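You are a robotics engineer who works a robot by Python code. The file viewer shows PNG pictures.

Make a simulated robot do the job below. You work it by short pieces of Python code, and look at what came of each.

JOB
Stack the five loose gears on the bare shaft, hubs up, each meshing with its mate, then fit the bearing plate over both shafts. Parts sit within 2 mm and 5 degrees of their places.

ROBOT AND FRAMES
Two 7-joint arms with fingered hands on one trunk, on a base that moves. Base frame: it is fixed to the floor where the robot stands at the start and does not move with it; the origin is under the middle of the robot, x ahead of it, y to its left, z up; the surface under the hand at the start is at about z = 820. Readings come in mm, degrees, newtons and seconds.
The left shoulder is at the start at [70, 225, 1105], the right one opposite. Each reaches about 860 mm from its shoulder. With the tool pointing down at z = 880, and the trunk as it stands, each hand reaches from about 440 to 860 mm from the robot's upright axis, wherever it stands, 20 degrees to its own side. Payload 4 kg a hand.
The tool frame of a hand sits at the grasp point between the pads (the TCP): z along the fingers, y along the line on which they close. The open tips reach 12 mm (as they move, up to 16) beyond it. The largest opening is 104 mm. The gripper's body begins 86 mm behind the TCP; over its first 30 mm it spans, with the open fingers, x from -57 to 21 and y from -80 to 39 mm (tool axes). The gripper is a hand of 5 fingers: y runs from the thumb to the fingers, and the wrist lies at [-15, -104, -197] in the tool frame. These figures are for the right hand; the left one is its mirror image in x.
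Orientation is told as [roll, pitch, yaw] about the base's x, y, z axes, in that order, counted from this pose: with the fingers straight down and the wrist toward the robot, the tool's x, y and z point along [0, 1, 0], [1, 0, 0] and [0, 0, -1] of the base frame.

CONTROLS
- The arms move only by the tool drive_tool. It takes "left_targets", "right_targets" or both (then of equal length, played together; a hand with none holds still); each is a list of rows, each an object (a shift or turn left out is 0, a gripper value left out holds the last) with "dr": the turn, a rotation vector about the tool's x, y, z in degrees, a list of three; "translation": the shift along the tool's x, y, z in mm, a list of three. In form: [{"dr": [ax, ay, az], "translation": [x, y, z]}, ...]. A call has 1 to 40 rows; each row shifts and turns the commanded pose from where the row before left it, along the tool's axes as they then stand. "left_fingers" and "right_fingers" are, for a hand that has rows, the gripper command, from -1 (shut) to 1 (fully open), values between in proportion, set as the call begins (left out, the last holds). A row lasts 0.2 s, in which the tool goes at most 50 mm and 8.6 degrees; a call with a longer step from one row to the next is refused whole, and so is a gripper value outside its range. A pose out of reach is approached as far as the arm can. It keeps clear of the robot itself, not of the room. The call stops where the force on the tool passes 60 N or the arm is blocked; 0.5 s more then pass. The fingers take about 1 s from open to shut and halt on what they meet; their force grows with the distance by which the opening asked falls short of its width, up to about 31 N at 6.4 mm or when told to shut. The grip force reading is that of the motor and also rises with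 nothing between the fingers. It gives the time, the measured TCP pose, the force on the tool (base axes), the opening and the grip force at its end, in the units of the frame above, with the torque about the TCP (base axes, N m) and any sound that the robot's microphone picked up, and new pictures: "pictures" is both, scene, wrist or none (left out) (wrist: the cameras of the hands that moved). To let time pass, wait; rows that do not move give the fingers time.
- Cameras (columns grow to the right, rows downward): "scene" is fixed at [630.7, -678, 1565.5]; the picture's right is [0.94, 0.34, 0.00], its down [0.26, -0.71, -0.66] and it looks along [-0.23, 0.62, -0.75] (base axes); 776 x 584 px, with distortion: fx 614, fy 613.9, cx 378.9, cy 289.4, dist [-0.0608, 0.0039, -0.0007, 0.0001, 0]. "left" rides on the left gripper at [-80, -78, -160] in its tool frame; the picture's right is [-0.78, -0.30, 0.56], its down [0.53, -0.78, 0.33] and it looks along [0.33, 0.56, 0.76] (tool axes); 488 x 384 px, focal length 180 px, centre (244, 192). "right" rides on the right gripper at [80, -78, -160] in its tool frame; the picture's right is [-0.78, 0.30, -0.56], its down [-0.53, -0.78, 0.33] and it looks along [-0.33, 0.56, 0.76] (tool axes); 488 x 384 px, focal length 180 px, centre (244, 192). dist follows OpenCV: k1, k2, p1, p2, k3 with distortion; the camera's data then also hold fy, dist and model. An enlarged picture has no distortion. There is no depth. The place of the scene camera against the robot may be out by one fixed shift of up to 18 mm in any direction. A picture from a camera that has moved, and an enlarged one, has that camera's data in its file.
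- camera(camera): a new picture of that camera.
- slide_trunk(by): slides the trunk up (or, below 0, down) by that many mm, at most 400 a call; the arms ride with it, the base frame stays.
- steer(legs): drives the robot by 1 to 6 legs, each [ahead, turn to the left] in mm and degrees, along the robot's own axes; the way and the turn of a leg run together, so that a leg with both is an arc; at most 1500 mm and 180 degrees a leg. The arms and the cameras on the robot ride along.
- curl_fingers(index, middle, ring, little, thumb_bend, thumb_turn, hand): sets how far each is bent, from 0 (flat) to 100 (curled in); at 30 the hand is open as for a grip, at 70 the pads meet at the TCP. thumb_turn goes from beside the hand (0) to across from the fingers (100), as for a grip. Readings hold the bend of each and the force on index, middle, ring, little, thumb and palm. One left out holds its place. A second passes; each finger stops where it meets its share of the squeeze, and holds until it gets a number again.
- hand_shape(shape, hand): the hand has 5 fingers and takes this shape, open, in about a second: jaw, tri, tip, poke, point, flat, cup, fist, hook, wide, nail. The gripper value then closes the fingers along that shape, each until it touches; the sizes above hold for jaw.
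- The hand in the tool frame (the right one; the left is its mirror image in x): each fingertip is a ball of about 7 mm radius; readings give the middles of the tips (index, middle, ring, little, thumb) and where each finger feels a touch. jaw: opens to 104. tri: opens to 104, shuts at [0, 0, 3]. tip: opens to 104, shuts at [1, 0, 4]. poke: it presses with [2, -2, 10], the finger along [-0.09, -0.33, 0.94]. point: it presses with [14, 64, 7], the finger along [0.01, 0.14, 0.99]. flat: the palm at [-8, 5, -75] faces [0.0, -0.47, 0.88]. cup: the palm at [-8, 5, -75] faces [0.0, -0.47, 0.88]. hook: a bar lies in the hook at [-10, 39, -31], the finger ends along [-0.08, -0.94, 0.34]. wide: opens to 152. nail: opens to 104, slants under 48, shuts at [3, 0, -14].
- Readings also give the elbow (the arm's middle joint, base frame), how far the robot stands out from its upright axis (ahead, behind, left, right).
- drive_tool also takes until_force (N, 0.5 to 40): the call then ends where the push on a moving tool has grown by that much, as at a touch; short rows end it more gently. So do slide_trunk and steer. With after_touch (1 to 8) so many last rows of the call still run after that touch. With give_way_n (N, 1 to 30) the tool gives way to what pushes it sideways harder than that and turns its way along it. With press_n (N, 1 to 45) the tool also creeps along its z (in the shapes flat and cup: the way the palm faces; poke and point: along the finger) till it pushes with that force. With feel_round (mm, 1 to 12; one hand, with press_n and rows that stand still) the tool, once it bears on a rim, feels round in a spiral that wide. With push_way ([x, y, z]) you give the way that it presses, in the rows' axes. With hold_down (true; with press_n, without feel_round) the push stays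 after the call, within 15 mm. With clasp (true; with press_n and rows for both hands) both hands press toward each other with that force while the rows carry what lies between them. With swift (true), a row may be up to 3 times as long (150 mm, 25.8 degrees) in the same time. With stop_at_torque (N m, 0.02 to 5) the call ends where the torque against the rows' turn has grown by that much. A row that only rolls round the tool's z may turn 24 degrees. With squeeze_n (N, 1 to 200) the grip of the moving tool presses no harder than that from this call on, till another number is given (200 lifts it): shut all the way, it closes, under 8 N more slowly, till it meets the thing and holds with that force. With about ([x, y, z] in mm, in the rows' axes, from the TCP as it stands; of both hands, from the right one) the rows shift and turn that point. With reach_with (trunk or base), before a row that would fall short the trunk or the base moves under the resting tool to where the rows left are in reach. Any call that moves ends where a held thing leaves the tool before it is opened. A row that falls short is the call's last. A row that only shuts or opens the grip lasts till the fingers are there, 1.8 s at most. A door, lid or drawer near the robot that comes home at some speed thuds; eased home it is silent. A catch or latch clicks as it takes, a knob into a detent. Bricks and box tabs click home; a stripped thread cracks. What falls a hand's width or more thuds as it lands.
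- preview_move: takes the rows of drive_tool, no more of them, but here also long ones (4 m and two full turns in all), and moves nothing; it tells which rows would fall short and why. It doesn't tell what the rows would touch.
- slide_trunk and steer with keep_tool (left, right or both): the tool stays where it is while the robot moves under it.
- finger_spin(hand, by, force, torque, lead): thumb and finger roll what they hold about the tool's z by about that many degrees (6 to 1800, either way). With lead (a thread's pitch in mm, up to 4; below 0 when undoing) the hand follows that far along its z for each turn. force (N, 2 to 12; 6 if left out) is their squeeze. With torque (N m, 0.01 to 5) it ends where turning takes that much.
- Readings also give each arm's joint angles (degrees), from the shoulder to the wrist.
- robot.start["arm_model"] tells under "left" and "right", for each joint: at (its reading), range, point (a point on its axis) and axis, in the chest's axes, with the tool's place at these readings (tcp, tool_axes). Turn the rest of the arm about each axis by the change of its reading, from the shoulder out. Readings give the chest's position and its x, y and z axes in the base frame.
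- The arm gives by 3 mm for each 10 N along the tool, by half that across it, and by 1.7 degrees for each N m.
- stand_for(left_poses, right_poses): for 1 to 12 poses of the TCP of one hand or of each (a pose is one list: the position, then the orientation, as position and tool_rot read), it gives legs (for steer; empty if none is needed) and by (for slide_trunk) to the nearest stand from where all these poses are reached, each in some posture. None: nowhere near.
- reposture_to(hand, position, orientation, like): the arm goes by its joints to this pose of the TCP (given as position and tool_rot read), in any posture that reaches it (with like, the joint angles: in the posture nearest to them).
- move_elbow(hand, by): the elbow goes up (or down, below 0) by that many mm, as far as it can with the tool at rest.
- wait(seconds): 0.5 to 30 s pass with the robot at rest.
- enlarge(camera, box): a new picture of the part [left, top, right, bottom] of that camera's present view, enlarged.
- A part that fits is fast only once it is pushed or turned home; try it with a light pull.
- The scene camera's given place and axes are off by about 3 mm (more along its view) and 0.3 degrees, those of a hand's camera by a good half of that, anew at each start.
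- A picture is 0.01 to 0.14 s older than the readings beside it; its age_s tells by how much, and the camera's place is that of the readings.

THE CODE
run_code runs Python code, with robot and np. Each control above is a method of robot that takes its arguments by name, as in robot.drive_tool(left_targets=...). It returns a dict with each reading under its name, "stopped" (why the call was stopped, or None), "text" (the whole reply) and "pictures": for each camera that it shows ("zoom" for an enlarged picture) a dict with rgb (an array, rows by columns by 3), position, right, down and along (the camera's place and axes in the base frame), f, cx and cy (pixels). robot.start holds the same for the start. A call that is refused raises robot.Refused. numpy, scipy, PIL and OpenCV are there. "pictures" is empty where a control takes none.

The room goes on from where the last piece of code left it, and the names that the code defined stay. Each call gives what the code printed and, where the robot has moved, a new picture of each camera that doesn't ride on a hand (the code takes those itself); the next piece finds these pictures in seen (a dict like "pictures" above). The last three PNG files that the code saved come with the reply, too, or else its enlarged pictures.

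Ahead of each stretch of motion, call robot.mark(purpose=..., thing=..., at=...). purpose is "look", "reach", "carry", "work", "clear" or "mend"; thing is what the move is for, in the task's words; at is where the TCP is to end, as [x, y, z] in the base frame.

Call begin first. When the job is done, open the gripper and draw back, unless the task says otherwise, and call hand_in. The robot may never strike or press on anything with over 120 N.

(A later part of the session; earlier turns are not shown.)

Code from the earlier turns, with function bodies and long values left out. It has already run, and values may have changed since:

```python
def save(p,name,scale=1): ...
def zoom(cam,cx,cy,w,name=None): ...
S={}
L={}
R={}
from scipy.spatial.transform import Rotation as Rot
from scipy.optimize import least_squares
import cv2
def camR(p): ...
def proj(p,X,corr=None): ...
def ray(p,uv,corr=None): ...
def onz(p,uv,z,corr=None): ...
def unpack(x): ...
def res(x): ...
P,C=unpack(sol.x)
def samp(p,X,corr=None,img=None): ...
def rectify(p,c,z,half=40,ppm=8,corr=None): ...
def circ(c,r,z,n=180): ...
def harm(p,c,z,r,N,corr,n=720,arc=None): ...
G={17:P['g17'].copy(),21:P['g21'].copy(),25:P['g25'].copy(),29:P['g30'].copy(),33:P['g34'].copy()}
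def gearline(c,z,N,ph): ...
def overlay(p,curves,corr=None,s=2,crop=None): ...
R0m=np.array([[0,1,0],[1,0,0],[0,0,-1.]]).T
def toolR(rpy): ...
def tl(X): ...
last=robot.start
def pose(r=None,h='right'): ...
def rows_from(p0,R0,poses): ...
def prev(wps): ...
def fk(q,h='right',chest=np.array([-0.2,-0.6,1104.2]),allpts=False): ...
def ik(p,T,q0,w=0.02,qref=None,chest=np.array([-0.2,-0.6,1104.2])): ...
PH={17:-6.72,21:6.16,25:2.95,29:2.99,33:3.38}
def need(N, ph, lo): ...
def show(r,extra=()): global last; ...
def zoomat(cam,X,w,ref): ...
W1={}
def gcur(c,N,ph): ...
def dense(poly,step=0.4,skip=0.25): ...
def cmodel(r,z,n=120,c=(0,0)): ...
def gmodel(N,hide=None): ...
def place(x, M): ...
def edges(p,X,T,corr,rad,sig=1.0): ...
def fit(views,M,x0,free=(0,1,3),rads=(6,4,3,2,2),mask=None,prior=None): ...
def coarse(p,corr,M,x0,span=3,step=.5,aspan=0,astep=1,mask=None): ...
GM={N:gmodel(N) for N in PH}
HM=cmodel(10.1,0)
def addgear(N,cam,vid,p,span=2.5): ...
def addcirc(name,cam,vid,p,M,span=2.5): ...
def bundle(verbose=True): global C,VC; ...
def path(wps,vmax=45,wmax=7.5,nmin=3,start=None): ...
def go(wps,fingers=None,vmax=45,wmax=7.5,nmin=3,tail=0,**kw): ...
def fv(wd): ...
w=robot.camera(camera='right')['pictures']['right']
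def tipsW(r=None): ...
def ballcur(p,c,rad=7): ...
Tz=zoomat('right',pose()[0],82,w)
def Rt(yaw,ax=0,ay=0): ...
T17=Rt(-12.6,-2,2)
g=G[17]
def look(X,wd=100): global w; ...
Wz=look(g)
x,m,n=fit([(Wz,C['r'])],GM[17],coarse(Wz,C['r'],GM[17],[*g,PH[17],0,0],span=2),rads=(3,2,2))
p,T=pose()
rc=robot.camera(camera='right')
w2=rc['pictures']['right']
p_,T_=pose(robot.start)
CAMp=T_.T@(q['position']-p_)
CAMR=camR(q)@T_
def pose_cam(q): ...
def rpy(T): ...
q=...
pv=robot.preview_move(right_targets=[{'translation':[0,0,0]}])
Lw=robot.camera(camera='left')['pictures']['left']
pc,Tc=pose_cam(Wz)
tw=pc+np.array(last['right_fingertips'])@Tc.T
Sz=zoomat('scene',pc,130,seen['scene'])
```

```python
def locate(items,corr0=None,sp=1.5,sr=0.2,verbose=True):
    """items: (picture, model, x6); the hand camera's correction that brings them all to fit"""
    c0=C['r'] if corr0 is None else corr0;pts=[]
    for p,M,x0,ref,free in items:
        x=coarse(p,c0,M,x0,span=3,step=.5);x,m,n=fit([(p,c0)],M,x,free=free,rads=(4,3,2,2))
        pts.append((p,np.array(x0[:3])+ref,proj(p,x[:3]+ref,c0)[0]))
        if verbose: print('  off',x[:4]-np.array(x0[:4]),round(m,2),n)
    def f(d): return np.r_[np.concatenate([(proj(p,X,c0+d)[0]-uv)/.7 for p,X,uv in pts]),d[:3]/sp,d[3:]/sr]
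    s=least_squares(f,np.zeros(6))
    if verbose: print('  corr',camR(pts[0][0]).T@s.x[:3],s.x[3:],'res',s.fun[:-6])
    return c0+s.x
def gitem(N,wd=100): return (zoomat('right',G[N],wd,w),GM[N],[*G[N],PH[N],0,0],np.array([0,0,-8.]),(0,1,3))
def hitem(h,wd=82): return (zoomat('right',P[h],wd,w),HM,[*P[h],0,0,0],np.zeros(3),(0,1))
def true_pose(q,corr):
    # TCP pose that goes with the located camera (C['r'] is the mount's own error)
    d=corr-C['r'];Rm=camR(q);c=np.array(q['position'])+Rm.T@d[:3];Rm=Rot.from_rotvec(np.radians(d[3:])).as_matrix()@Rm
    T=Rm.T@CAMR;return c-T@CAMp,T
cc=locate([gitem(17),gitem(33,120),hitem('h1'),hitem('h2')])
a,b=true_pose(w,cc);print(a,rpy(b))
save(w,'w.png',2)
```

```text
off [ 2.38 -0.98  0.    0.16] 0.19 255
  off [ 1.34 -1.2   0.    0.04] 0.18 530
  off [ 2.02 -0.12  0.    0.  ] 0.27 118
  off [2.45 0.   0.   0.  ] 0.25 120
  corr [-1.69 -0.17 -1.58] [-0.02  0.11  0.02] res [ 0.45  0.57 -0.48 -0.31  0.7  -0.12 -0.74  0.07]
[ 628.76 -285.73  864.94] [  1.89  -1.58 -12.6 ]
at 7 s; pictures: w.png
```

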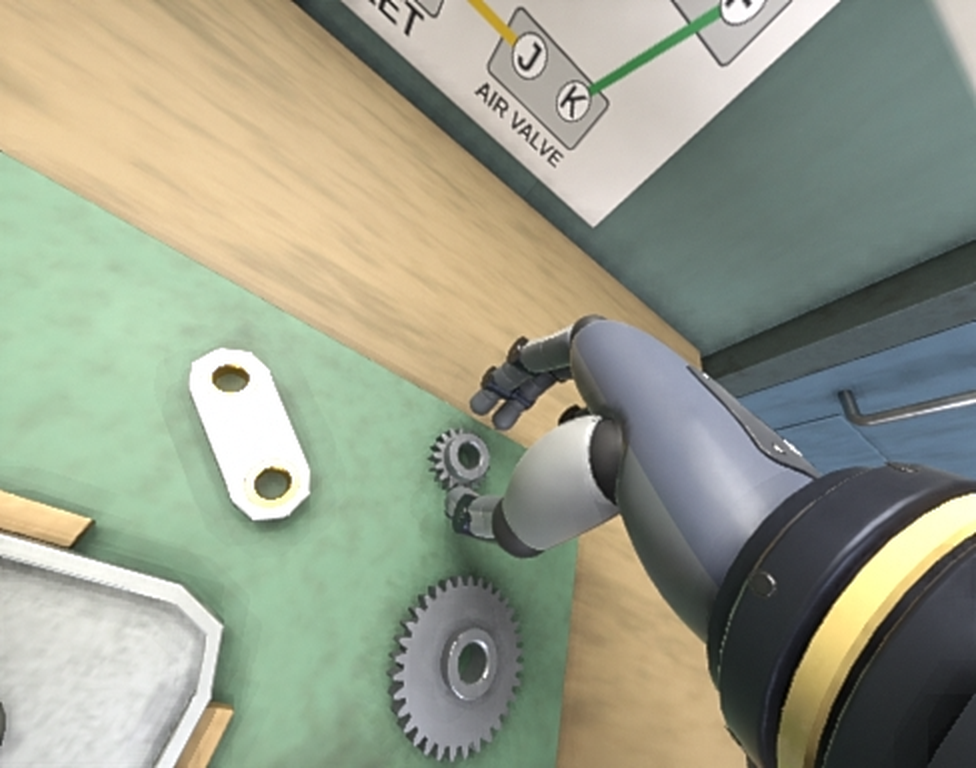

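```python
cmd=[np.array([630.2,-287.6,865.5]),T17.copy()]
def go(wps,fingers=None,vmax=45,wmax=7.5,nmin=3,tail=0,**kw):
    global cmd
    rows,poses=path(wps,vmax,wmax,nmin,start=tuple(cmd))
    rows+=[{'translation':[0,0,0]}]*tail
    if fingers is not None: kw['right_fingers']=fingers
    r=robot.drive_tool(right_targets=rows,**kw);show(r)
    cmd=[poses[-1][0].copy(),poses[-1][1].copy()]
    if r['stopped']: print('  !! stopped: commanded pose reset to reading'); cmd=list(pose(r))
    return r
def hold(n=3,fingers=None,**kw):
    if fingers is not None: kw['right_fingers']=fingers
    r=robot.drive_tool(right_targets=[{'translation':[0,0,0]}]*n,**kw);show(r);return r
t=cmd[0]+[2.7,-1.7,0]
r=go([(t+[0,0,-4],T17),(t+[0,0,-15],T17)],fingers=fv(29),vmax=3,until_force=2.5)
Wz=look(G[17]);save(Wz,'o1.png',2)
cc=locate([gitem(33,120),hitem('h1'),hitem('h2')])
a,b=true_pose(w,cc);print(a,rpy(b),pose_cam(w)[0])
x,m,n=fit([(Wz,cc)],GM[17],coarse(Wz,cc,GM[17],[*G[17],PH[17],0,0],span=2),rads=(3,2,2));print(x,m,n,'in tool',b.T@(x[:3]-a))
```

```text
t 8.7 stopped None
  position [632.6, -289.2, 850.7]
  tool_rot [1.9, -1.7, -12.5]
  force [0.0, 0.4, 0.9]
  wrist_torque [0.03, 0.03, 0.01]
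  width 27.9
  grasp_force 0.1
  finger forces [0.0, 0.0, 0.1, 0.0, 1.2, 0.0]
  fingertips [[7.7, 21.9, 4.4], [-8.8, 21.0, 2.9], [-24.7, -6.8, -55.5], [-35.4, -8.0, -62.0], [-0.1, -23.2, 2.4]]
  joint angles [81.4, 53.7, -88.8, 95.8, 50.5, -63.3, 65.3]
  > right joints allow a turn about the tool's z of: [130.0, -130.0]
  off [0.17 0.6  0.   0.08] 0.25 464
  off [0.02 0.32 0.   0.  ] 0.46 120
  off [0.13 0.16 0.   0.  ] 0.26 120
  corr [-0.   -0.17  0.34] [ 0.02 -0.    0.09] res [-0.19  0.4   0.84 -0.68 -0.74  0.45]
[ 631.95 -287.8   850.26] [  1.79  -1.62 -12.58] [ 632.   -287.57  849.9 ]
[ 632.33 -287.44  851.28   -7.22    0.      0.  ] 0.16714587194850875 226 in tool [ 0.47  0.33 -1.  ]
at 9 s; pictures: scene, o1.png
```

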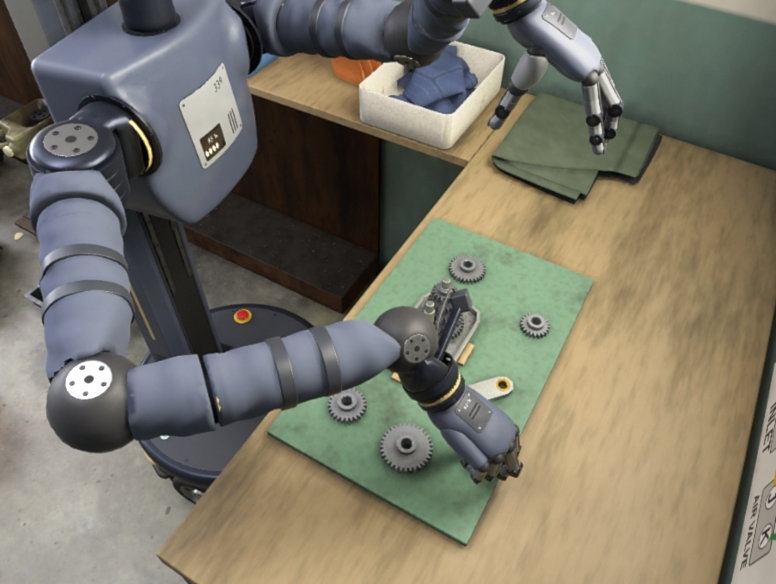

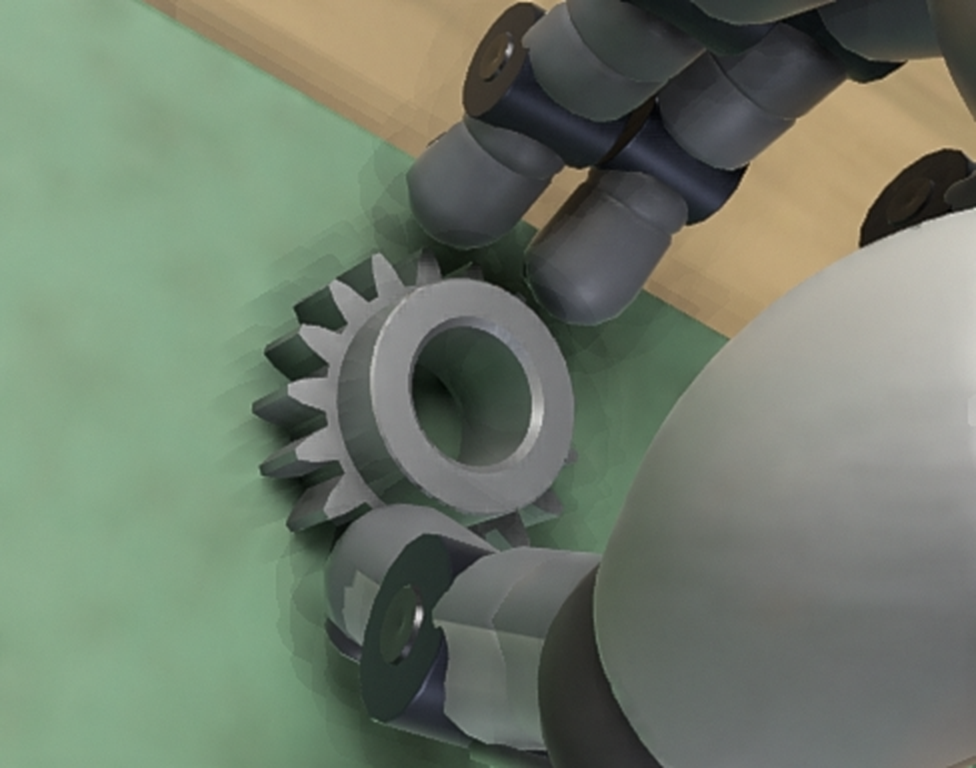

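```python
r=go([(cmd[0]+[0,0,1.2],T17)],fingers=-1,nmin=1,tail=3,squeeze_n=8)
print([l for l in r['text'].split('\n') if 'touch' in l])
Wz=look(G[17]);save(Wz,'o1.png',2)
cc=locate([gitem(33,120),hitem('h1'),hitem('h2')])
a,b=true_pose(w,cc);print(a,rpy(b),pose_cam(w)[0])
x,m,n=fit([(Wz,cc)],GM[17],coarse(Wz,cc,GM[17],[*G[17],PH[17],0,0],span=2,aspan=4),rads=(3,2,2));print(x,m,n,'in tool',b.T@(x[:3]-a))
```

```text
t 10.0 stopped None
  position [631.8, -289.4, 852.9]
  tool_rot [1.8, -1.7, -12.5]
  force [-1.5, 0.0, 0.5]
  wrist_torque [-0.02, 0.0, -0.03]
  width 18.9
  grasp_force 7.3
  finger forces [3.7, 4.7, 0.1, 0.0, 9.7, 0.0]
  fingertips [[8.7, 14.3, 4.6], [-8.9, 19.0, 5.7], [-24.0, -6.4, -60.1], [-36.0, -6.6, -66.2], [0.1, -19.8, 3.3]]
  joint angles [81.5, 53.7, -88.7, 95.9, 50.6, -63.5, 65.2]
  > right joints allow a turn about the tool's z of: [130.0, -130.0]
['right_touch: [[7.2, 10.8, 6.9], [-5.1, 17.6, 13.0], -, -, [-1.0, -14.4, 5.0]]']
  off [ 1.44 -0.72  0.    0.03] 0.23 473
  off [ 1.57 -0.56  0.    0.  ] 0.39 120
  off [ 1.73 -0.67  0.    0.  ] 0.25 120
  corr [-1.4   0.4  -0.14] [0.01 0.1  0.05] res [-0.3   0.24  0.81 -0.25 -0.67  0.16]
[ 631.8  -287.94  851.6 ] [  1.77  -1.69 -12.59] [ 633.26 -288.59  851.9 ]
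[ 631.91 -287.67  851.28   -5.68    0.      0.  ] 0.21280613361559803 209 in tool [0.28 0.04 0.33]
at 10 s; pictures: scene, o1.png
```

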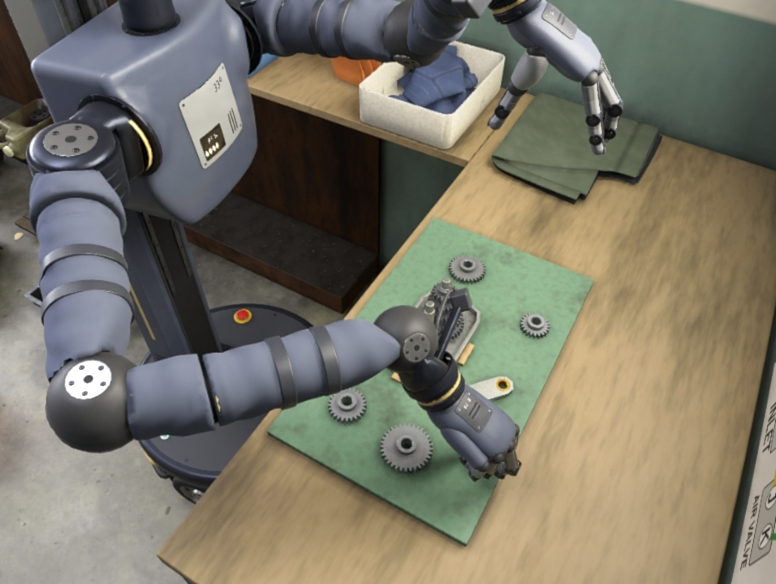

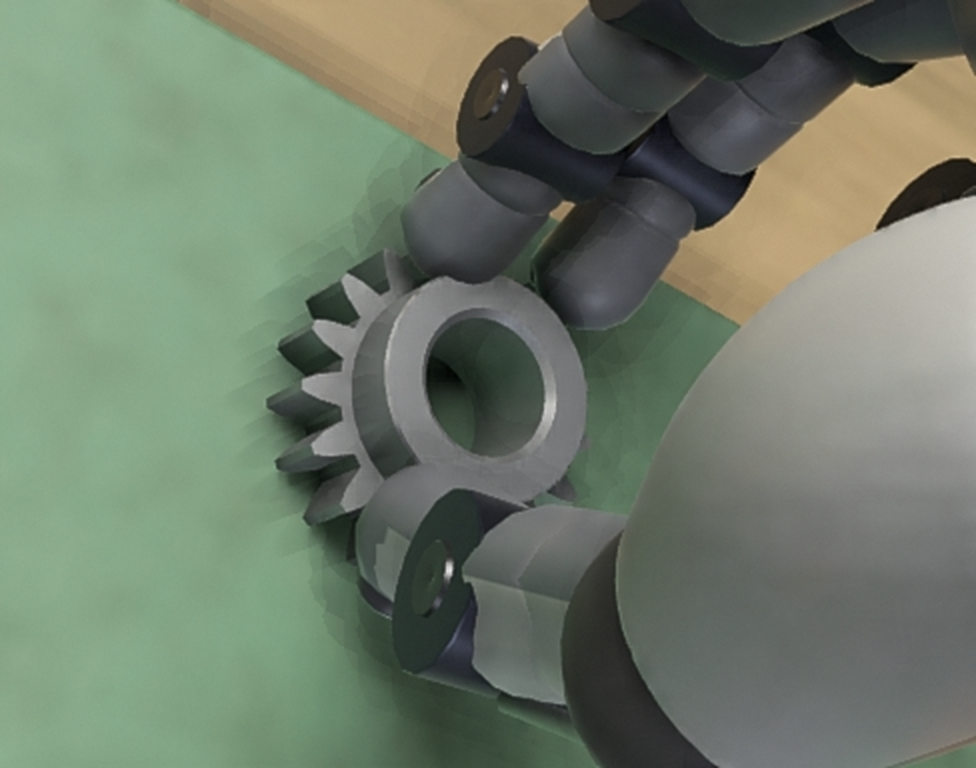

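```python
robot.mark(purpose='carry',thing='smallest gear (17 teeth) to the bare shaft',at=[514,-145,870])
r=go([(cmd[0]+[0,0,30],T17)],vmax=10)
print([l for l in r['text'].split('\n') if 'touch' in l])
Wz=look(cmd[0]-[0,0,4],82)
def gmodel_full(N):
    a,ta=dense(gearline((0,0),-8,N,0),0.6);b,tb=cmodel(8.5,0);c,tc=cmodel(12.6,0)
    d,td=dense(gearline((0,0),-16.6,N,0),0.6)
    return a,ta,b,tb,d,td
def vis_model(N,x,p,corr,excl=()):
    """model edges of gear N at pose x that the camera can see; excl: polygons in the picture to leave out"""
    a,ta,b,tb,d,td=gmodel_full(N)
    Rm=Rot.from_euler('zxy',x[3:6],degrees=True).as_matrix();cam=Rm.T@(np.array(p['position'])-x[:3])
    def hidden(X):
        h=np.zeros(len(X),bool)
        for z in np.linspace(-8,0,5):
            Q=X+(cam-X)*((z-X[:,2])/(cam[2]-X[:,2]))[:,None];h|=np.hypot(Q[:,0],Q[:,1])<13.6
        return h
    ka=~hidden(a)
    gl=gearline((0,0),0,N,0)[:,:2].astype(np.float32);kd=np.ones(len(d),bool)
    for z in (-15.5,-14,-12.5,-11,-9.5,-8):
        Q=d+(cam-d)*((z-d[:,2])/(cam[2]-d[:,2]))[:,None]
        kd&=np.array([cv2.pointPolygonTest(gl,(float(u),float(v)),False)<0 for u,v in Q[:,:2]])
    kd&=~hidden(d)
    X=np.vstack([a[ka],b]);T=np.vstack([ta[ka],tb])
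    Xw,_=place(x,(X,T));uv=proj(p,Xw,corr);k=np.ones(len(X),bool)
    for poly in excl: k&=np.array([cv2.pointPolygonTest(np.array(poly,np.float32),(float(u),float(v)),False)<0 for u,v in uv])
    return X[k],T[k]
def draw(p,corr,x,N,extra=(),s=2):
    Rm=Rot.from_euler('zxy',x[3:6],degrees=True).as_matrix()
    cs=[circ((0,0),12.6,0),circ((0,0),8.5,0),gearline((0,0),-8,N,0),gearline((0,0),-17,N,0)]
    return overlay(p,[c@Rm.T+x[:3] for c in cs]+list(extra),corr,s)
a,b=pose_cam(w)
x0=np.r_[a+b@np.array([0.28,0.04,0.33]),-5.7,0,0]
M=vis_model(17,x0,Wz,C['r'])
x,m,n=fit([(Wz,C['r'])],M,coarse(Wz,C['r'],M,x0,span=2,aspan=4),free=range(6),rads=(5,4,3,2,2));print(x,m,n,'in tool',b.T@(x[:3]-a))
save(Wz,'o2.png',2);save(draw(Wz,C['r'],x,17),'o1.png')
```

```text
t 11.2 stopped None
  position [633.5, -290.7, 881.7]
  tool_rot [1.9, -1.7, -12.5]
  force [0.6, 0.6, -1.4]
  wrist_torque [-0.01, -0.01, 0.01]
  width 19.5
  grasp_force 7.6
  finger forces [3.8, 4.3, 0.1, 0.0, 9.1, 0.0]
  fingertips [[8.7, 14.3, 4.6], [-8.4, 19.2, 4.1], [-24.8, -5.3, -65.4], [-37.1, -6.2, -69.7], [0.1, -19.8, 3.3]]
  joint angles [84.0, 54.1, -86.9, 96.7, 53.4, -66.6, 63.1]
  > right joints allow a turn about the tool's z of: [130.0, -130.0]
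['right_touch: [[6.9, 11.6, 8.0], [-4.7, 17.2, 11.7], -, -, [-0.1, -14.4, 4.2]]']
[ 633.23 -288.29  879.64   -5.93   -0.84    0.2 ] 0.19506526440178729 184 in tool [-0.21  0.31  1.17]
at 11 s; pictures: scene, o2.png, o1.png
```

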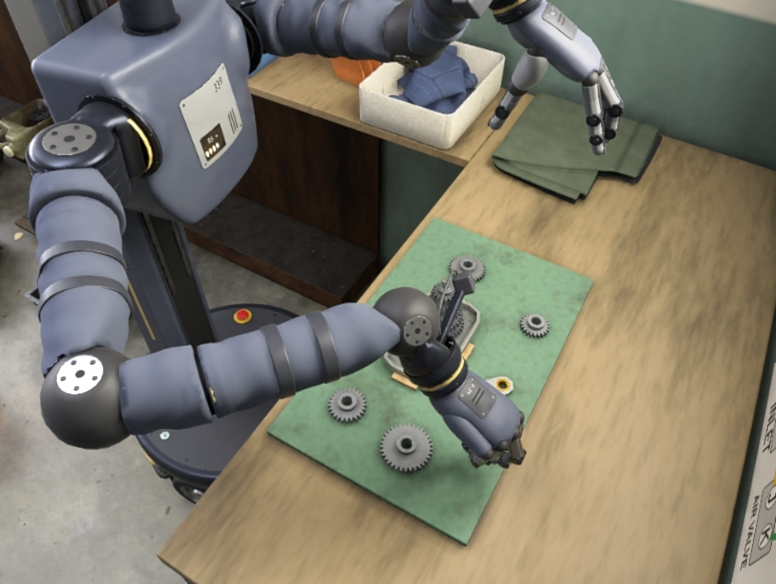

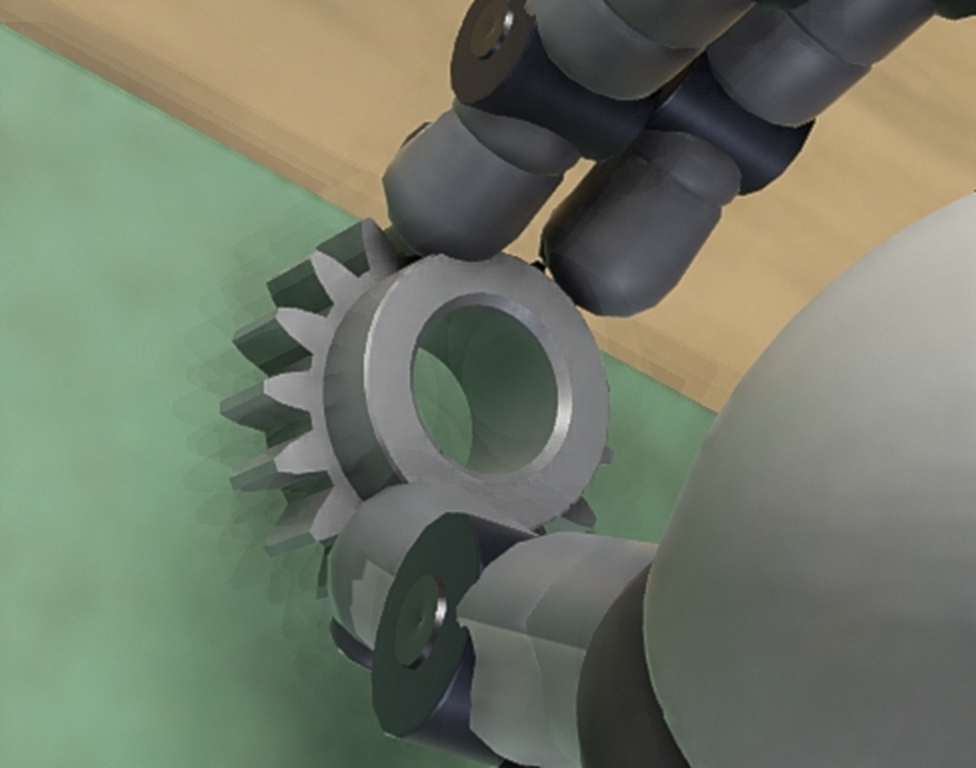

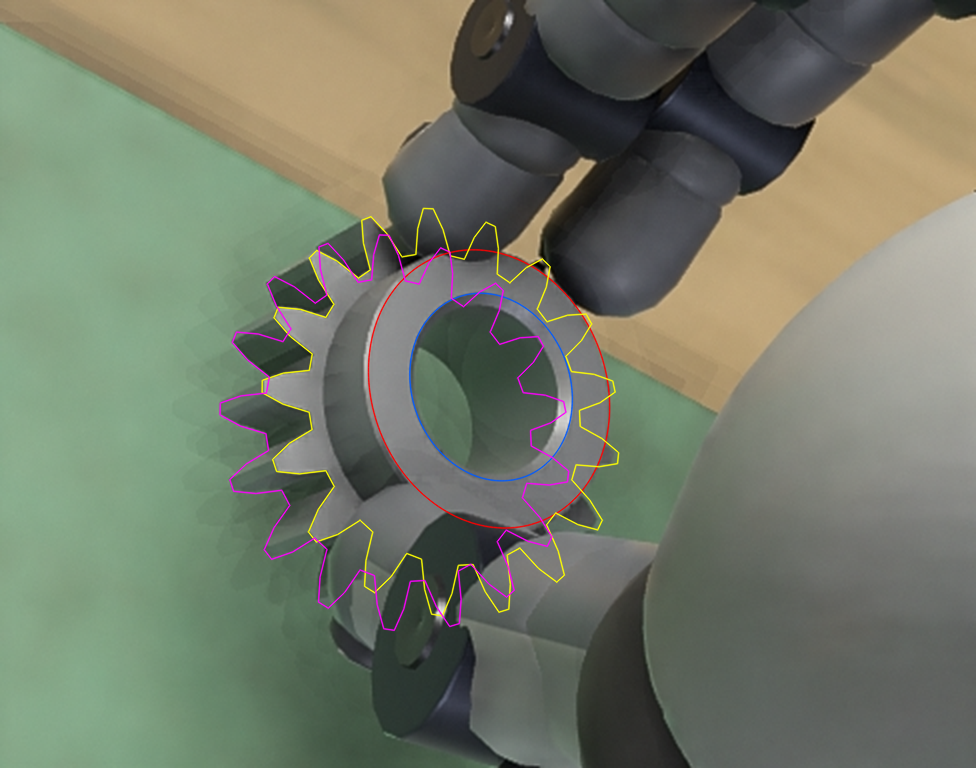

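```python
A=P['A'].copy();B=P['B'].copy();dirAB=np.degrees(np.arctan2(*(B-A)[[1,0]]));print(dirAB)
OFF=np.array([-1.1,1.5,-0.3])   # seen pose minus commanded pose
dy=need(17,-5.85,-180/17);print(dy)
Tn=Rot.from_euler('z',dy,degrees=True).as_matrix()@T17
gt=np.array([0,0.2,0.7])
t=np.array([A[0],A[1],A[2]+8+17])-Tn@gt-OFF
r=go([([612,-262,950],T17),([540,-176,981],Tn),(t,Tn)],vmax=40)
Wz=look(t-[0,0,10],100);save(Wz,'o2.png',2);save(w,'w.png',2)
```

```text
80.04336609505461
1.187483742113434
t 13.6 stopped None
  position [518.1, -146.8, 974.3]
  tool_rot [1.9, -2.1, -11.7]
  force [0.4, 0.4, -0.8]
  wrist_torque [0.02, 0.01, 0.01]
  width 19.5
  grasp_force 7.7
  finger forces [4.2, 4.0, 0.0, 0.0, 9.0, 0.0]
  fingertips [[8.4, 14.5, 4.2], [-8.4, 19.2, 4.1], [-24.9, -4.2, -65.0], [-37.1, -6.2, -69.7], [1.2, -21.1, 3.1]]
  joint angles [94.1, 44.3, -82.8, 121.4, 58.7, -93.6, 86.3]
  > right joints allow a turn about the tool's z of: [80.0, -220.0]
at 14 s; pictures: scene, o2.png, w.png
```

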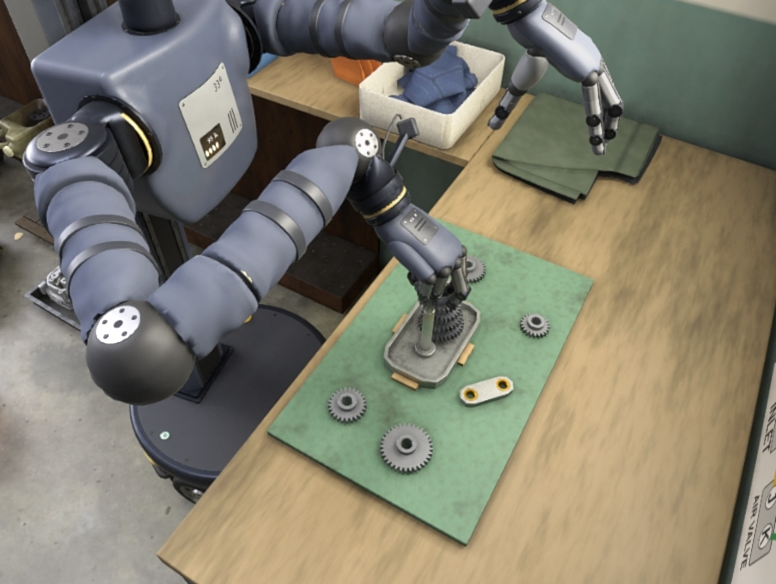

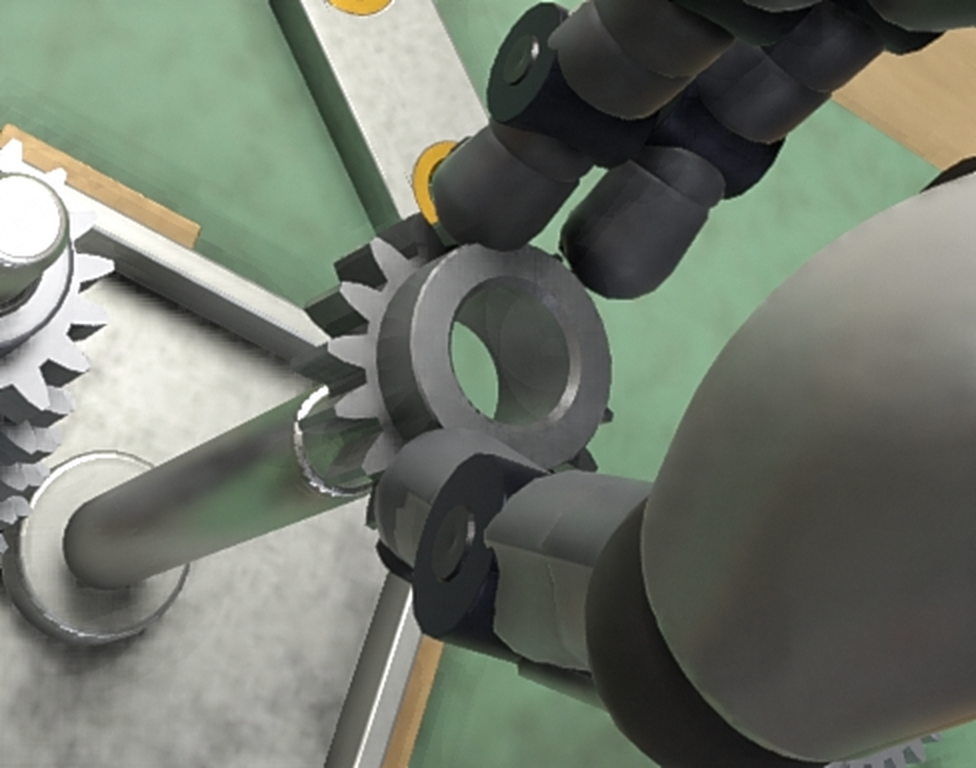

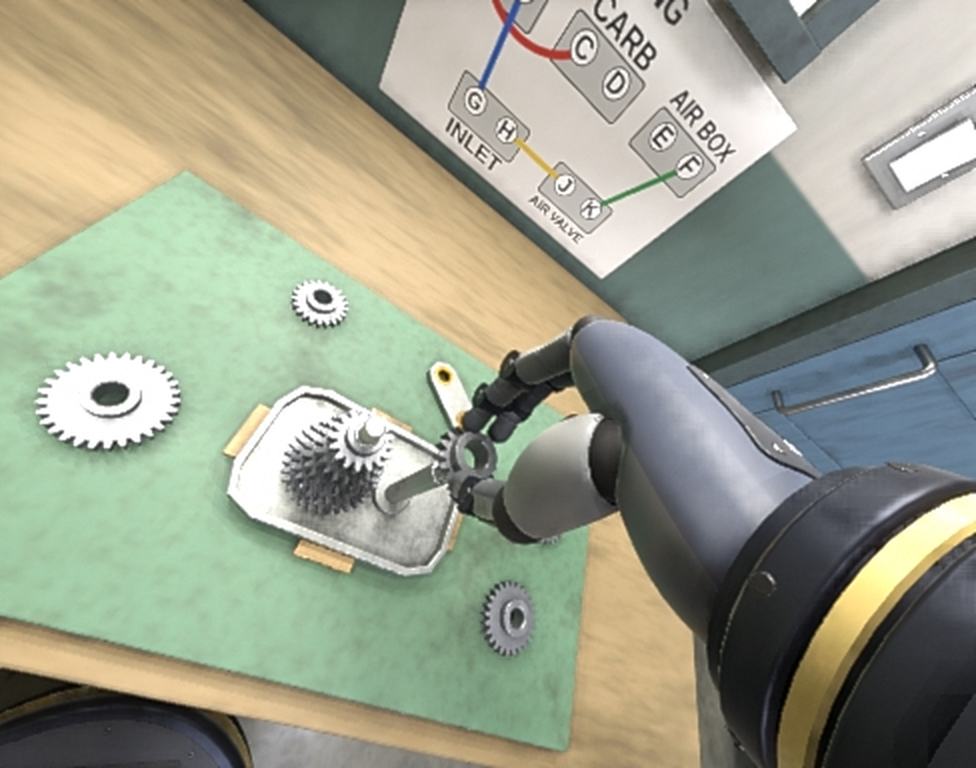

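```python
ZTOP=A[2]-22.9
FG=dense(gearline((0,0),0,17,0),0.6)
def fitem(ph=None): return (zoomat('right',[B[0],B[1],ZTOP],82,w),FG,[B[0],B[1],ZTOP,dirAB if ph is None else ph,0,0],np.zeros(3),(0,1,3))
print('scene fit of fixed top gear',fit([(S['box'],C['s']),(L['box'],C['l'])],FG,[B[0],B[1],ZTOP,dirAB,0,0],free=(0,1,2,3),rads=(3,2,2)))
cc=locate([gitem(21,82),gitem(29,100),gitem(25,82),fitem()])
a,b=true_pose(w,cc);print(a,rpy(b),pose_cam(w)[0],'cmd',cmd[0],rpy(cmd[1]))
x0=np.r_[a+b@gt,-4.7,0,0]
M=vis_model(17,x0,Wz,cc)
x,m,n=fit([(Wz,cc)],M,coarse(Wz,cc,M,x0,span=2,aspan=3),free=range(6),rads=(4,3,2,2));print(x,m,n,'in tool',b.T@(x[:3]-a))
x2,m,n=fit([(Wz,cc)],M,coarse(Wz,cc,M,x0,span=2,aspan=3),free=(0,1,3),rads=(4,3,2,2));print(x2,m,n,'in tool',b.T@(x2[:3]-a),'A',A)
def shaftcur(): return [circ(A,7,A[2]-14.6),circ(A,6,A[2]-13.9),circ(A,7,A[2]-99.9),circ(A,14.3,A[2]-99.9),circ(B,5,B[2]),gearline(B,ZTOP,17,dirAB)]
save(draw(Wz,cc,x,17,shaftcur()),'o1.png')
Sz=zoomat('scene',A,130,seen['scene']);save(draw(Sz,C['s'],x,17,shaftcur()[:2],1.5),'o2.png')
```

```text
scene fit of fixed top gear (array([522.96, -95.71, 925.02,  80.06,   0.  ,   0.  ]), np.float64(0.24887356732018479), 387)
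  off [1.07 0.58 0.   0.1 ] 0.25 393
  off [1.14 0.63 0.   0.1 ] 0.24 497
  off [0.69 0.63 0.   0.14] 0.16 434
  off [ 1.15  0.96  0.   -0.22] 0.24 195
  corr [-1.24 -1.41  0.01] [-0.08  0.11  0.  ] res [ 0.07  0.19 -0.25 -0.38  0.05 -0.35  0.19  0.51]
[ 515.99 -146.56  974.26] [  2.02  -2.   -11.62] [ 517.01 -145.53  974.39] cmd [ 515.24 -146.68  974.27] [  2.    -2.   -11.45]
[ 516.46 -146.01  973.51   -6.98    1.55    0.77] 0.19901359540223626 183 in tool [0.61 0.33 0.79]
[ 516.51 -145.98  973.57   -6.85    0.      0.  ] 0.2295952732187534 181 in tool [0.65 0.37 0.73] A [ 514.37 -145.2   948.28]
at 14 s; pictures: o1.png, o2.png
```

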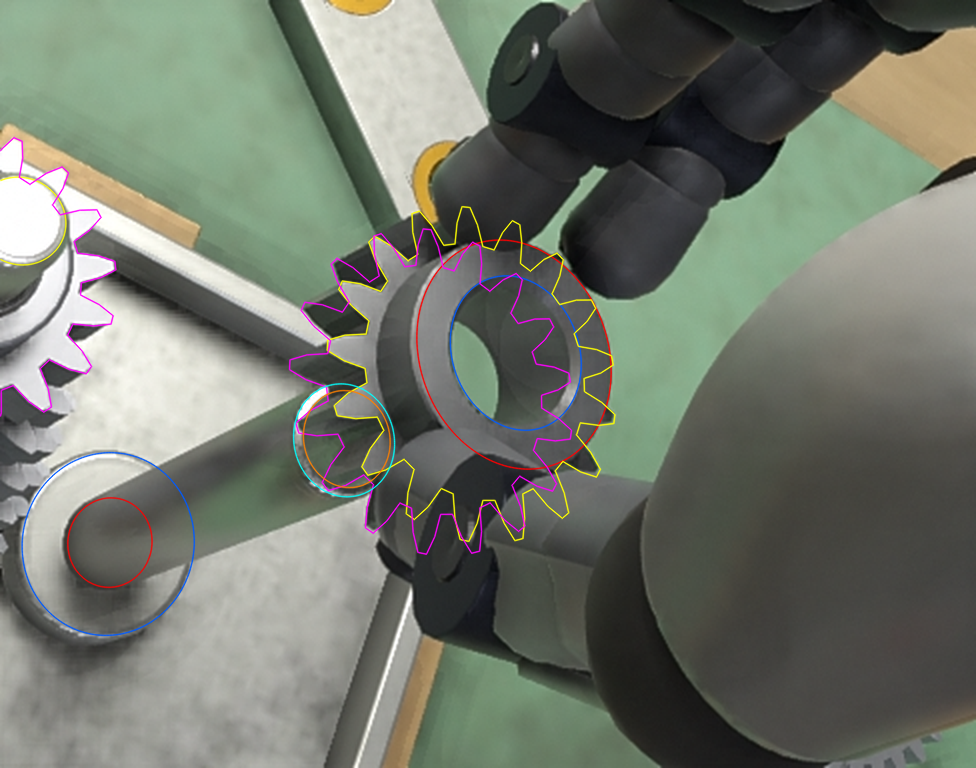

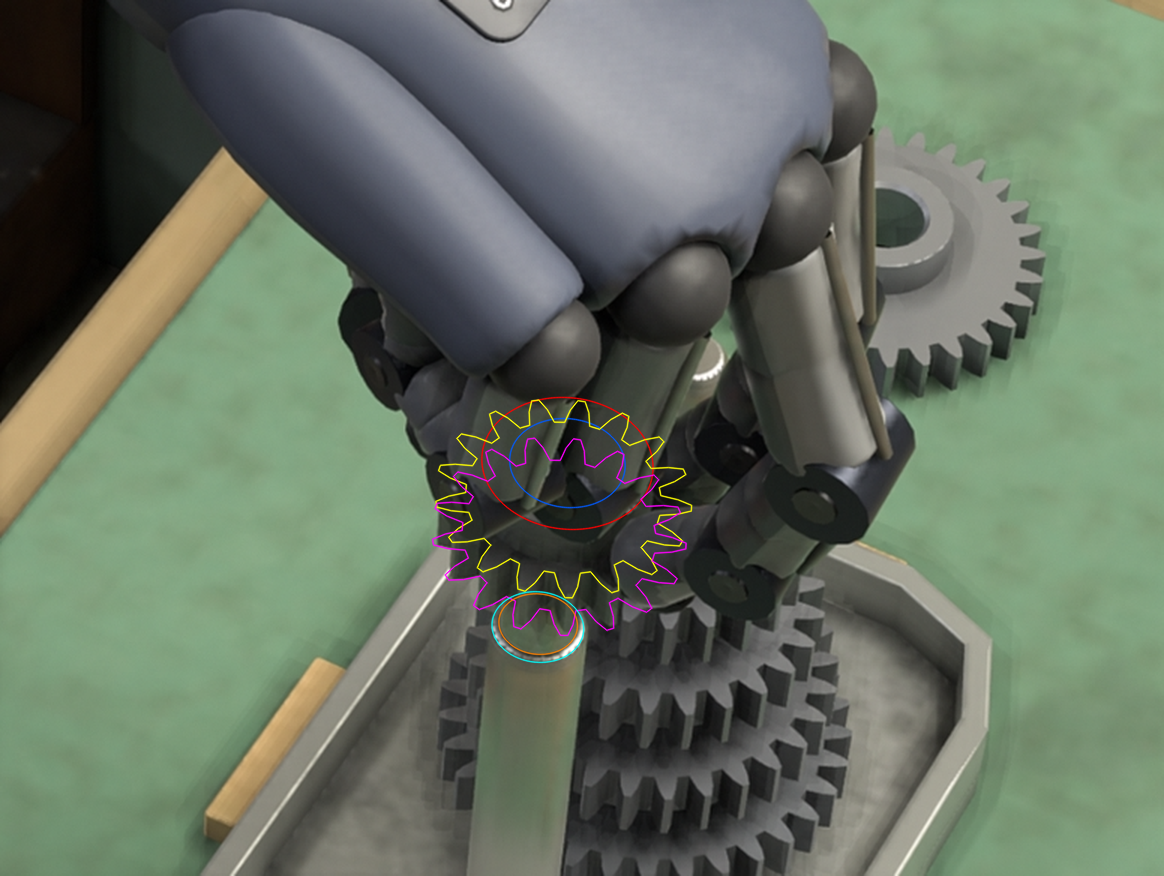

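```python
def Rz(d): return Rot.from_euler('z',d,degrees=True).as_matrix()
dy=need(17,-6.9,-180/17)
Tn=Rz(dy)@cmd[1]
t=cmd[0]+[-2.1,0.8,0]
r=go([(t+[0,0,-5],Tn),(t+[0,0,-50],Tn),(t+[0,0,-94],Tn)],vmax=5,until_force=5)
print([l for l in r['text'].split('\n') if 'touch' in l])
Wz=look(cmd[0]-[0,0,10],100);save(Wz,'o2.png',2);save(w,'w.png',2)
```

```text
t 18.7 stopped None
  position [514.6, -147.3, 880.7]
  tool_rot [1.8, -2.0, -9.5]
  force [0.8, -1.9, 0.0]
  wrist_torque [0.03, 0.0, 0.02]
  width 20.1
  grasp_force 7.9
  finger forces [5.2, 5.0, 0.0, 0.0, 8.8, 0.1]
  fingertips [[8.4, 14.5, 4.2], [-8.4, 19.2, 4.1], [-24.9, -4.2, -65.0], [-37.1, -6.2, -69.7], [1.0, -19.3, 3.4]]
  joint angles [83.0, 45.5, -89.2, 122.8, 44.7, -85.9, 89.1]
  > right joints allow a turn about the tool's z of: [90.0, -240.0]
['right_touch: [[6.9, 11.1, 5.4], [-4.5, 17.5, 12.1], -, -, [0.3, -14.7, 4.3]]']
at 19 s; pictures: scene, o2.png, w.png
```

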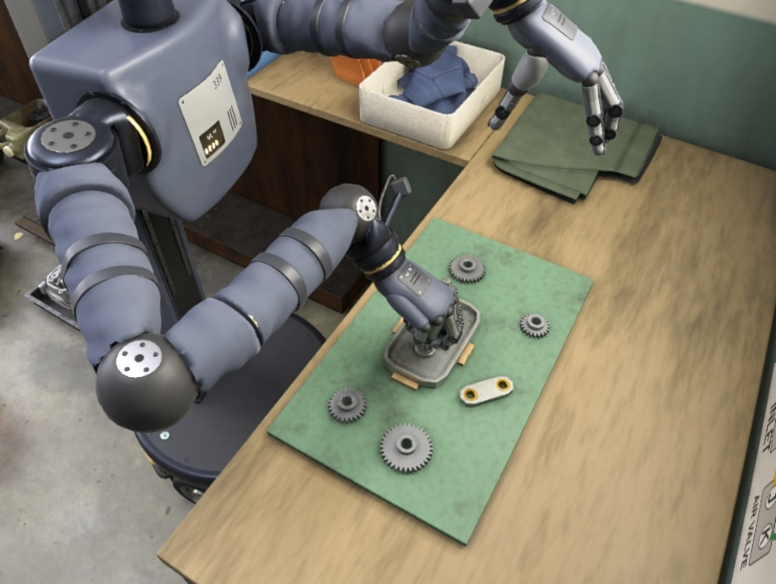

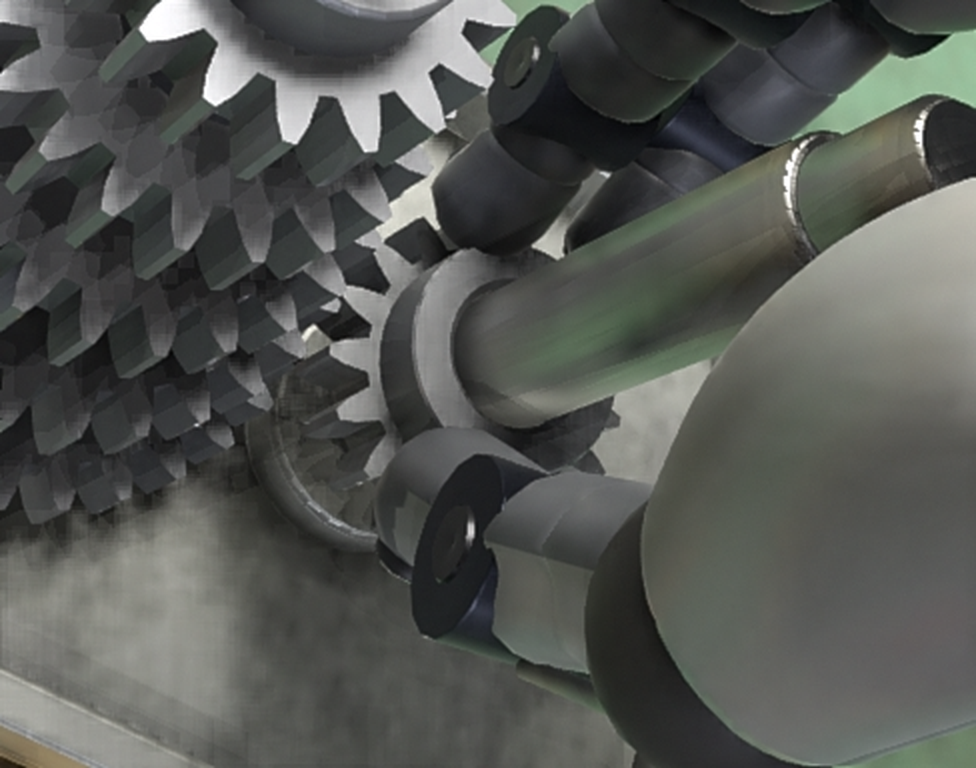

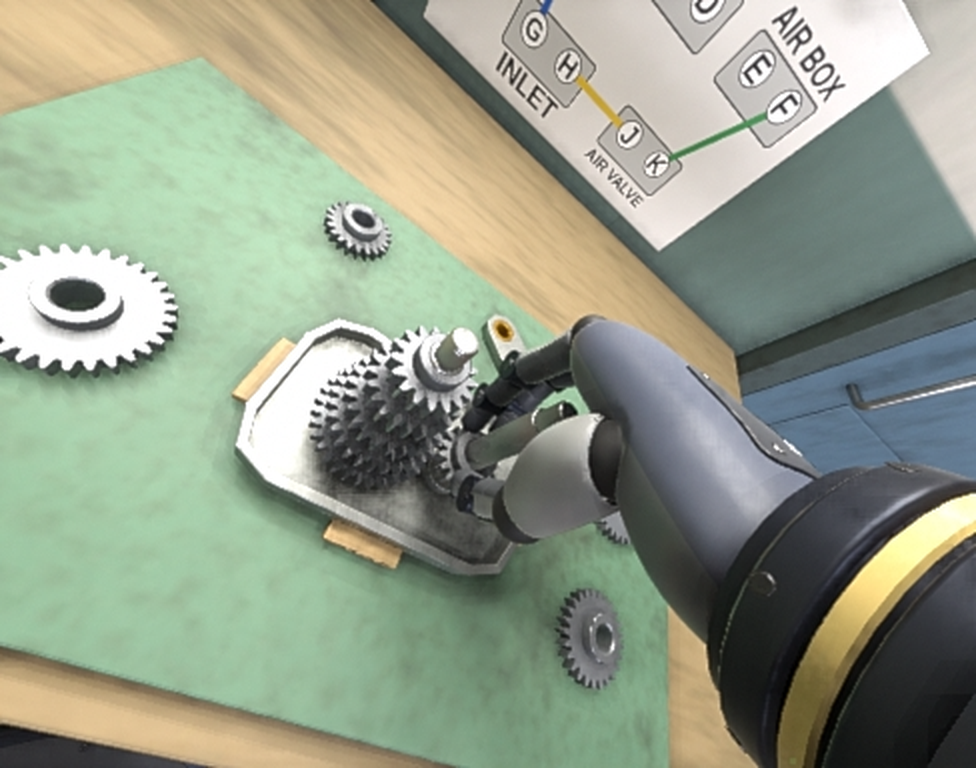

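```python
ZTOP=925.1
it=fitem();it=(zoomat('right',[B[0],B[1],ZTOP],90,w),)+it[1:]
cc=locate([gitem(21,82),gitem(29,120),gitem(25,82),it])
a,b=true_pose(w,cc);print(a,rpy(b),pose_cam(w)[0],'cmd',cmd[0],rpy(cmd[1]))
Wz=zoomat('right',a+b@[0,0,5],82,w)
x0=np.r_[a+b@gt,-4.7,0,0]
M=vis_model(17,x0,Wz,cc)
Xw,_=place(x0,M);k=(np.hypot(M[0][:,0],M[0][:,1])>10)&(((Xw[:,:2]-x0[:2])@np.array([-.3,.95]))>0)
M=(M[0][k],M[1][k])
hb=cmodel(12.7,0);Xw,_=place(x0,hb);k=((Xw[:,:2]-x0[:2])@np.array([-.3,.95]))>4
M=(np.vstack([M[0],hb[0][k]]),np.vstack([M[1],hb[1][k]]))
x,m,n=fit([(Wz,cc)],M,coarse(Wz,cc,M,x0,span=1,step=.25,aspan=3),free=(0,1,3),rads=(3,2,2));print(x,m,n,'in tool',b.T@(x[:3]-a),need(17,x[3],-10.6))
save(draw(Wz,cc,x,17,[gearline(B,ZTOP-68,33,dirAB)]),'o1.png')
print('shaft top in tool',b.T@(A-a))
```

```text
off [-0.26 -0.05  0.    0.1 ] 0.24 365
  off [ 0.57 -0.66  0.    0.18] 0.25 411
  off [0.99 1.48 0.   0.18] 0.24 432
  off [ 0.46  0.84  0.   -0.16] 0.5 182
  corr [-1.39 -0.71  1.39] [-0.08  0.11 -0.02] res [-0.1   0.39 -0.13 -0.98  0.46 -0.38 -0.11  0.74]
[ 513.37 -145.09  880.84] [ 1.97 -2.02 -9.4 ] [ 514.57 -144.78  879.58] cmd [ 513.14 -145.88  880.27] [ 2.   -2.   -9.21]
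[ 514.28 -144.53  880.15   -3.98    0.      0.  ] 0.3515136542161175 111 in tool [0.68 0.77 0.74] -0.6873829001279343
shaft top in tool [  2.37   3.38 -67.32]
at 19 s; pictures: o1.png
```

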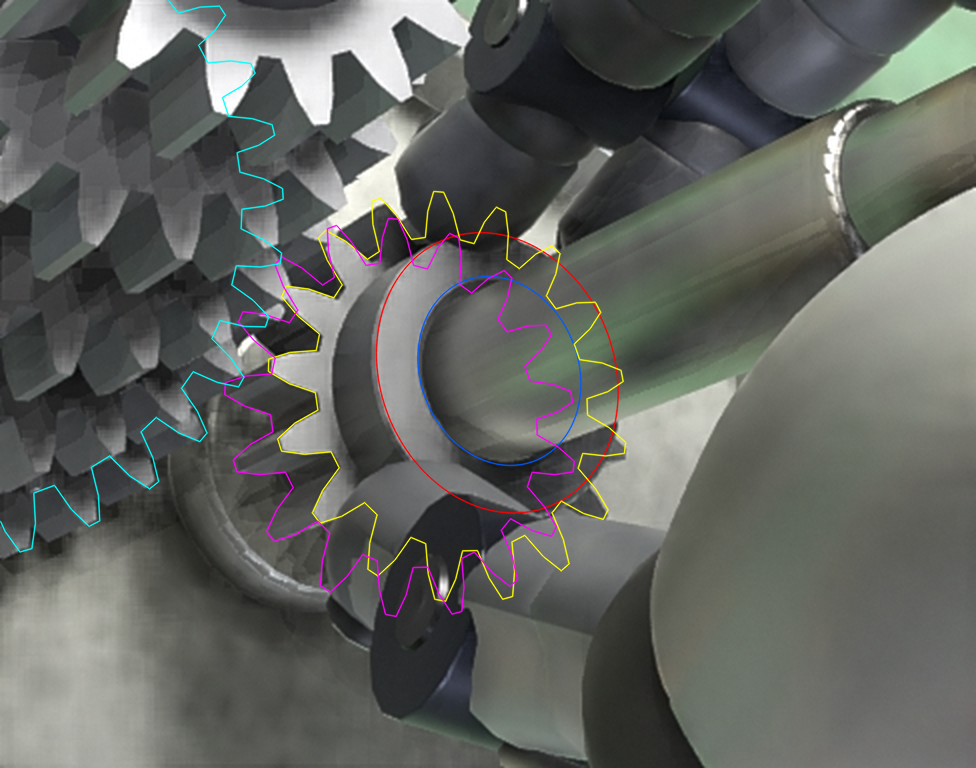

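```python
robot.mark(purpose='work',thing='mesh the 17-tooth gear with its mate',at=[513.5,-145.5,867])
Tn=Rz(-0.5)@cmd[1]@Rot.from_rotvec(np.radians([1.5,0,0])).as_matrix()
t=cmd[0]+[0.1,-0.7,0]
r=go([(t+[0,0,-4],Tn),(t+[0,0,-15],Tn)],vmax=1.6,until_force=3.5)
print([l for l in r['text'].split('\n') if 'touch' in l])
Wz=look(cmd[0]-[0,0,5],82);save(Wz,'o2.png',2)
def locA():
    it=(zoomat('right',[B[0],B[1],ZTOP],90,w),FG,[B[0],B[1],ZTOP,dirAB,0,0],np.zeros(3),(0,1,3))
    return locate([gitem(N,100) for N in ONMAT if N!=33]+[it])
ONMAT=[21,25,29,33]
cc=locA();a,b=true_pose(w,cc);print(a,rpy(b),pose_cam(w)[0],'cmd',cmd[0],rpy(cmd[1]))
x0=np.r_[a+b@np.array([0.6,0.5,0.74]),-4.6,0,0]
x,m,n=fit([(Wz,cc)],M,coarse(Wz,cc,M,x0,span=1,step=.25,aspan=3),free=(0,1,3),rads=(3,2,2));print(x,m,n,'in tool',b.T@(x[:3]-a),need(17,x[3],-10.6))
save(draw(Wz,cc,x,17,[gearline(B,ZTOP-68,33,dirAB)]),'o1.png')
```

```text
t 20.5 stopped stopped in row 6 (right hand): the force on the tool changed by as much as was asked; the commanded pose now lies on the row's line, as far along as the tool got
  position [514.5, -145.1, 875.2]
  tool_rot [2.0, -0.3, -9.6]
  force [0.2, 0.1, -1.6]
  wrist_torque [0.02, -0.04, -0.02]
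  width 19.3
  grasp_force 8.1
  finger forces [5.2, 3.0, 0.0, 0.1, 7.1, 0.0]
  fingertips [[8.4, 14.5, 4.2], [-9.3, 15.4, 3.4], [-24.9, -4.2, -65.0], [-37.1, -6.2, -69.7], [0.2, -18.6, 2.6]]
  joint angles [82.3, 45.5, -88.9, 121.7, 45.8, -85.2, 88.6]
  > right joints allow a turn about the tool's z of: [90.0, -240.0]
  > stopped in row 6 (right hand): the force on the tool changed by as much as was asked; the commanded pose now lies on the row's line, as far along as the tool got
  !! stopped: commanded pose reset to reading
['right_touch: [[6.6, 10.7, 3.1], [-5.9, 12.2, 4.0], -, -, [-0.1, -12.7, 3.0]]']
  off [0.33 0.57 0.   0.21] 0.16 366
  off [1.05 0.37 0.   0.32] 0.13 421
  off [0.44 0.09 0.   0.29] 0.25 396
  off [ 0.89  0.8   0.   -0.06] 0.25 184
  corr [-1.12 -0.87  0.37] [-0.04  0.07 -0.14] res [-0.15  0.42  0.47 -0.38 -0.02 -0.82 -0.13  0.72]
[ 513.06 -144.97  874.48] [ 2.27 -0.32 -9.68] [ 514.09 -144.42  874.24] cmd [ 514.5 -145.1  875.2] [ 2.  -0.3 -9.6]
[ 514.65 -144.8   873.77   -0.22    0.      0.  ] 0.2648993829220741 117 in tool [0.41 1.53 0.74] -4.439932333585125
at 20 s; pictures: scene, o2.png, o1.png
```

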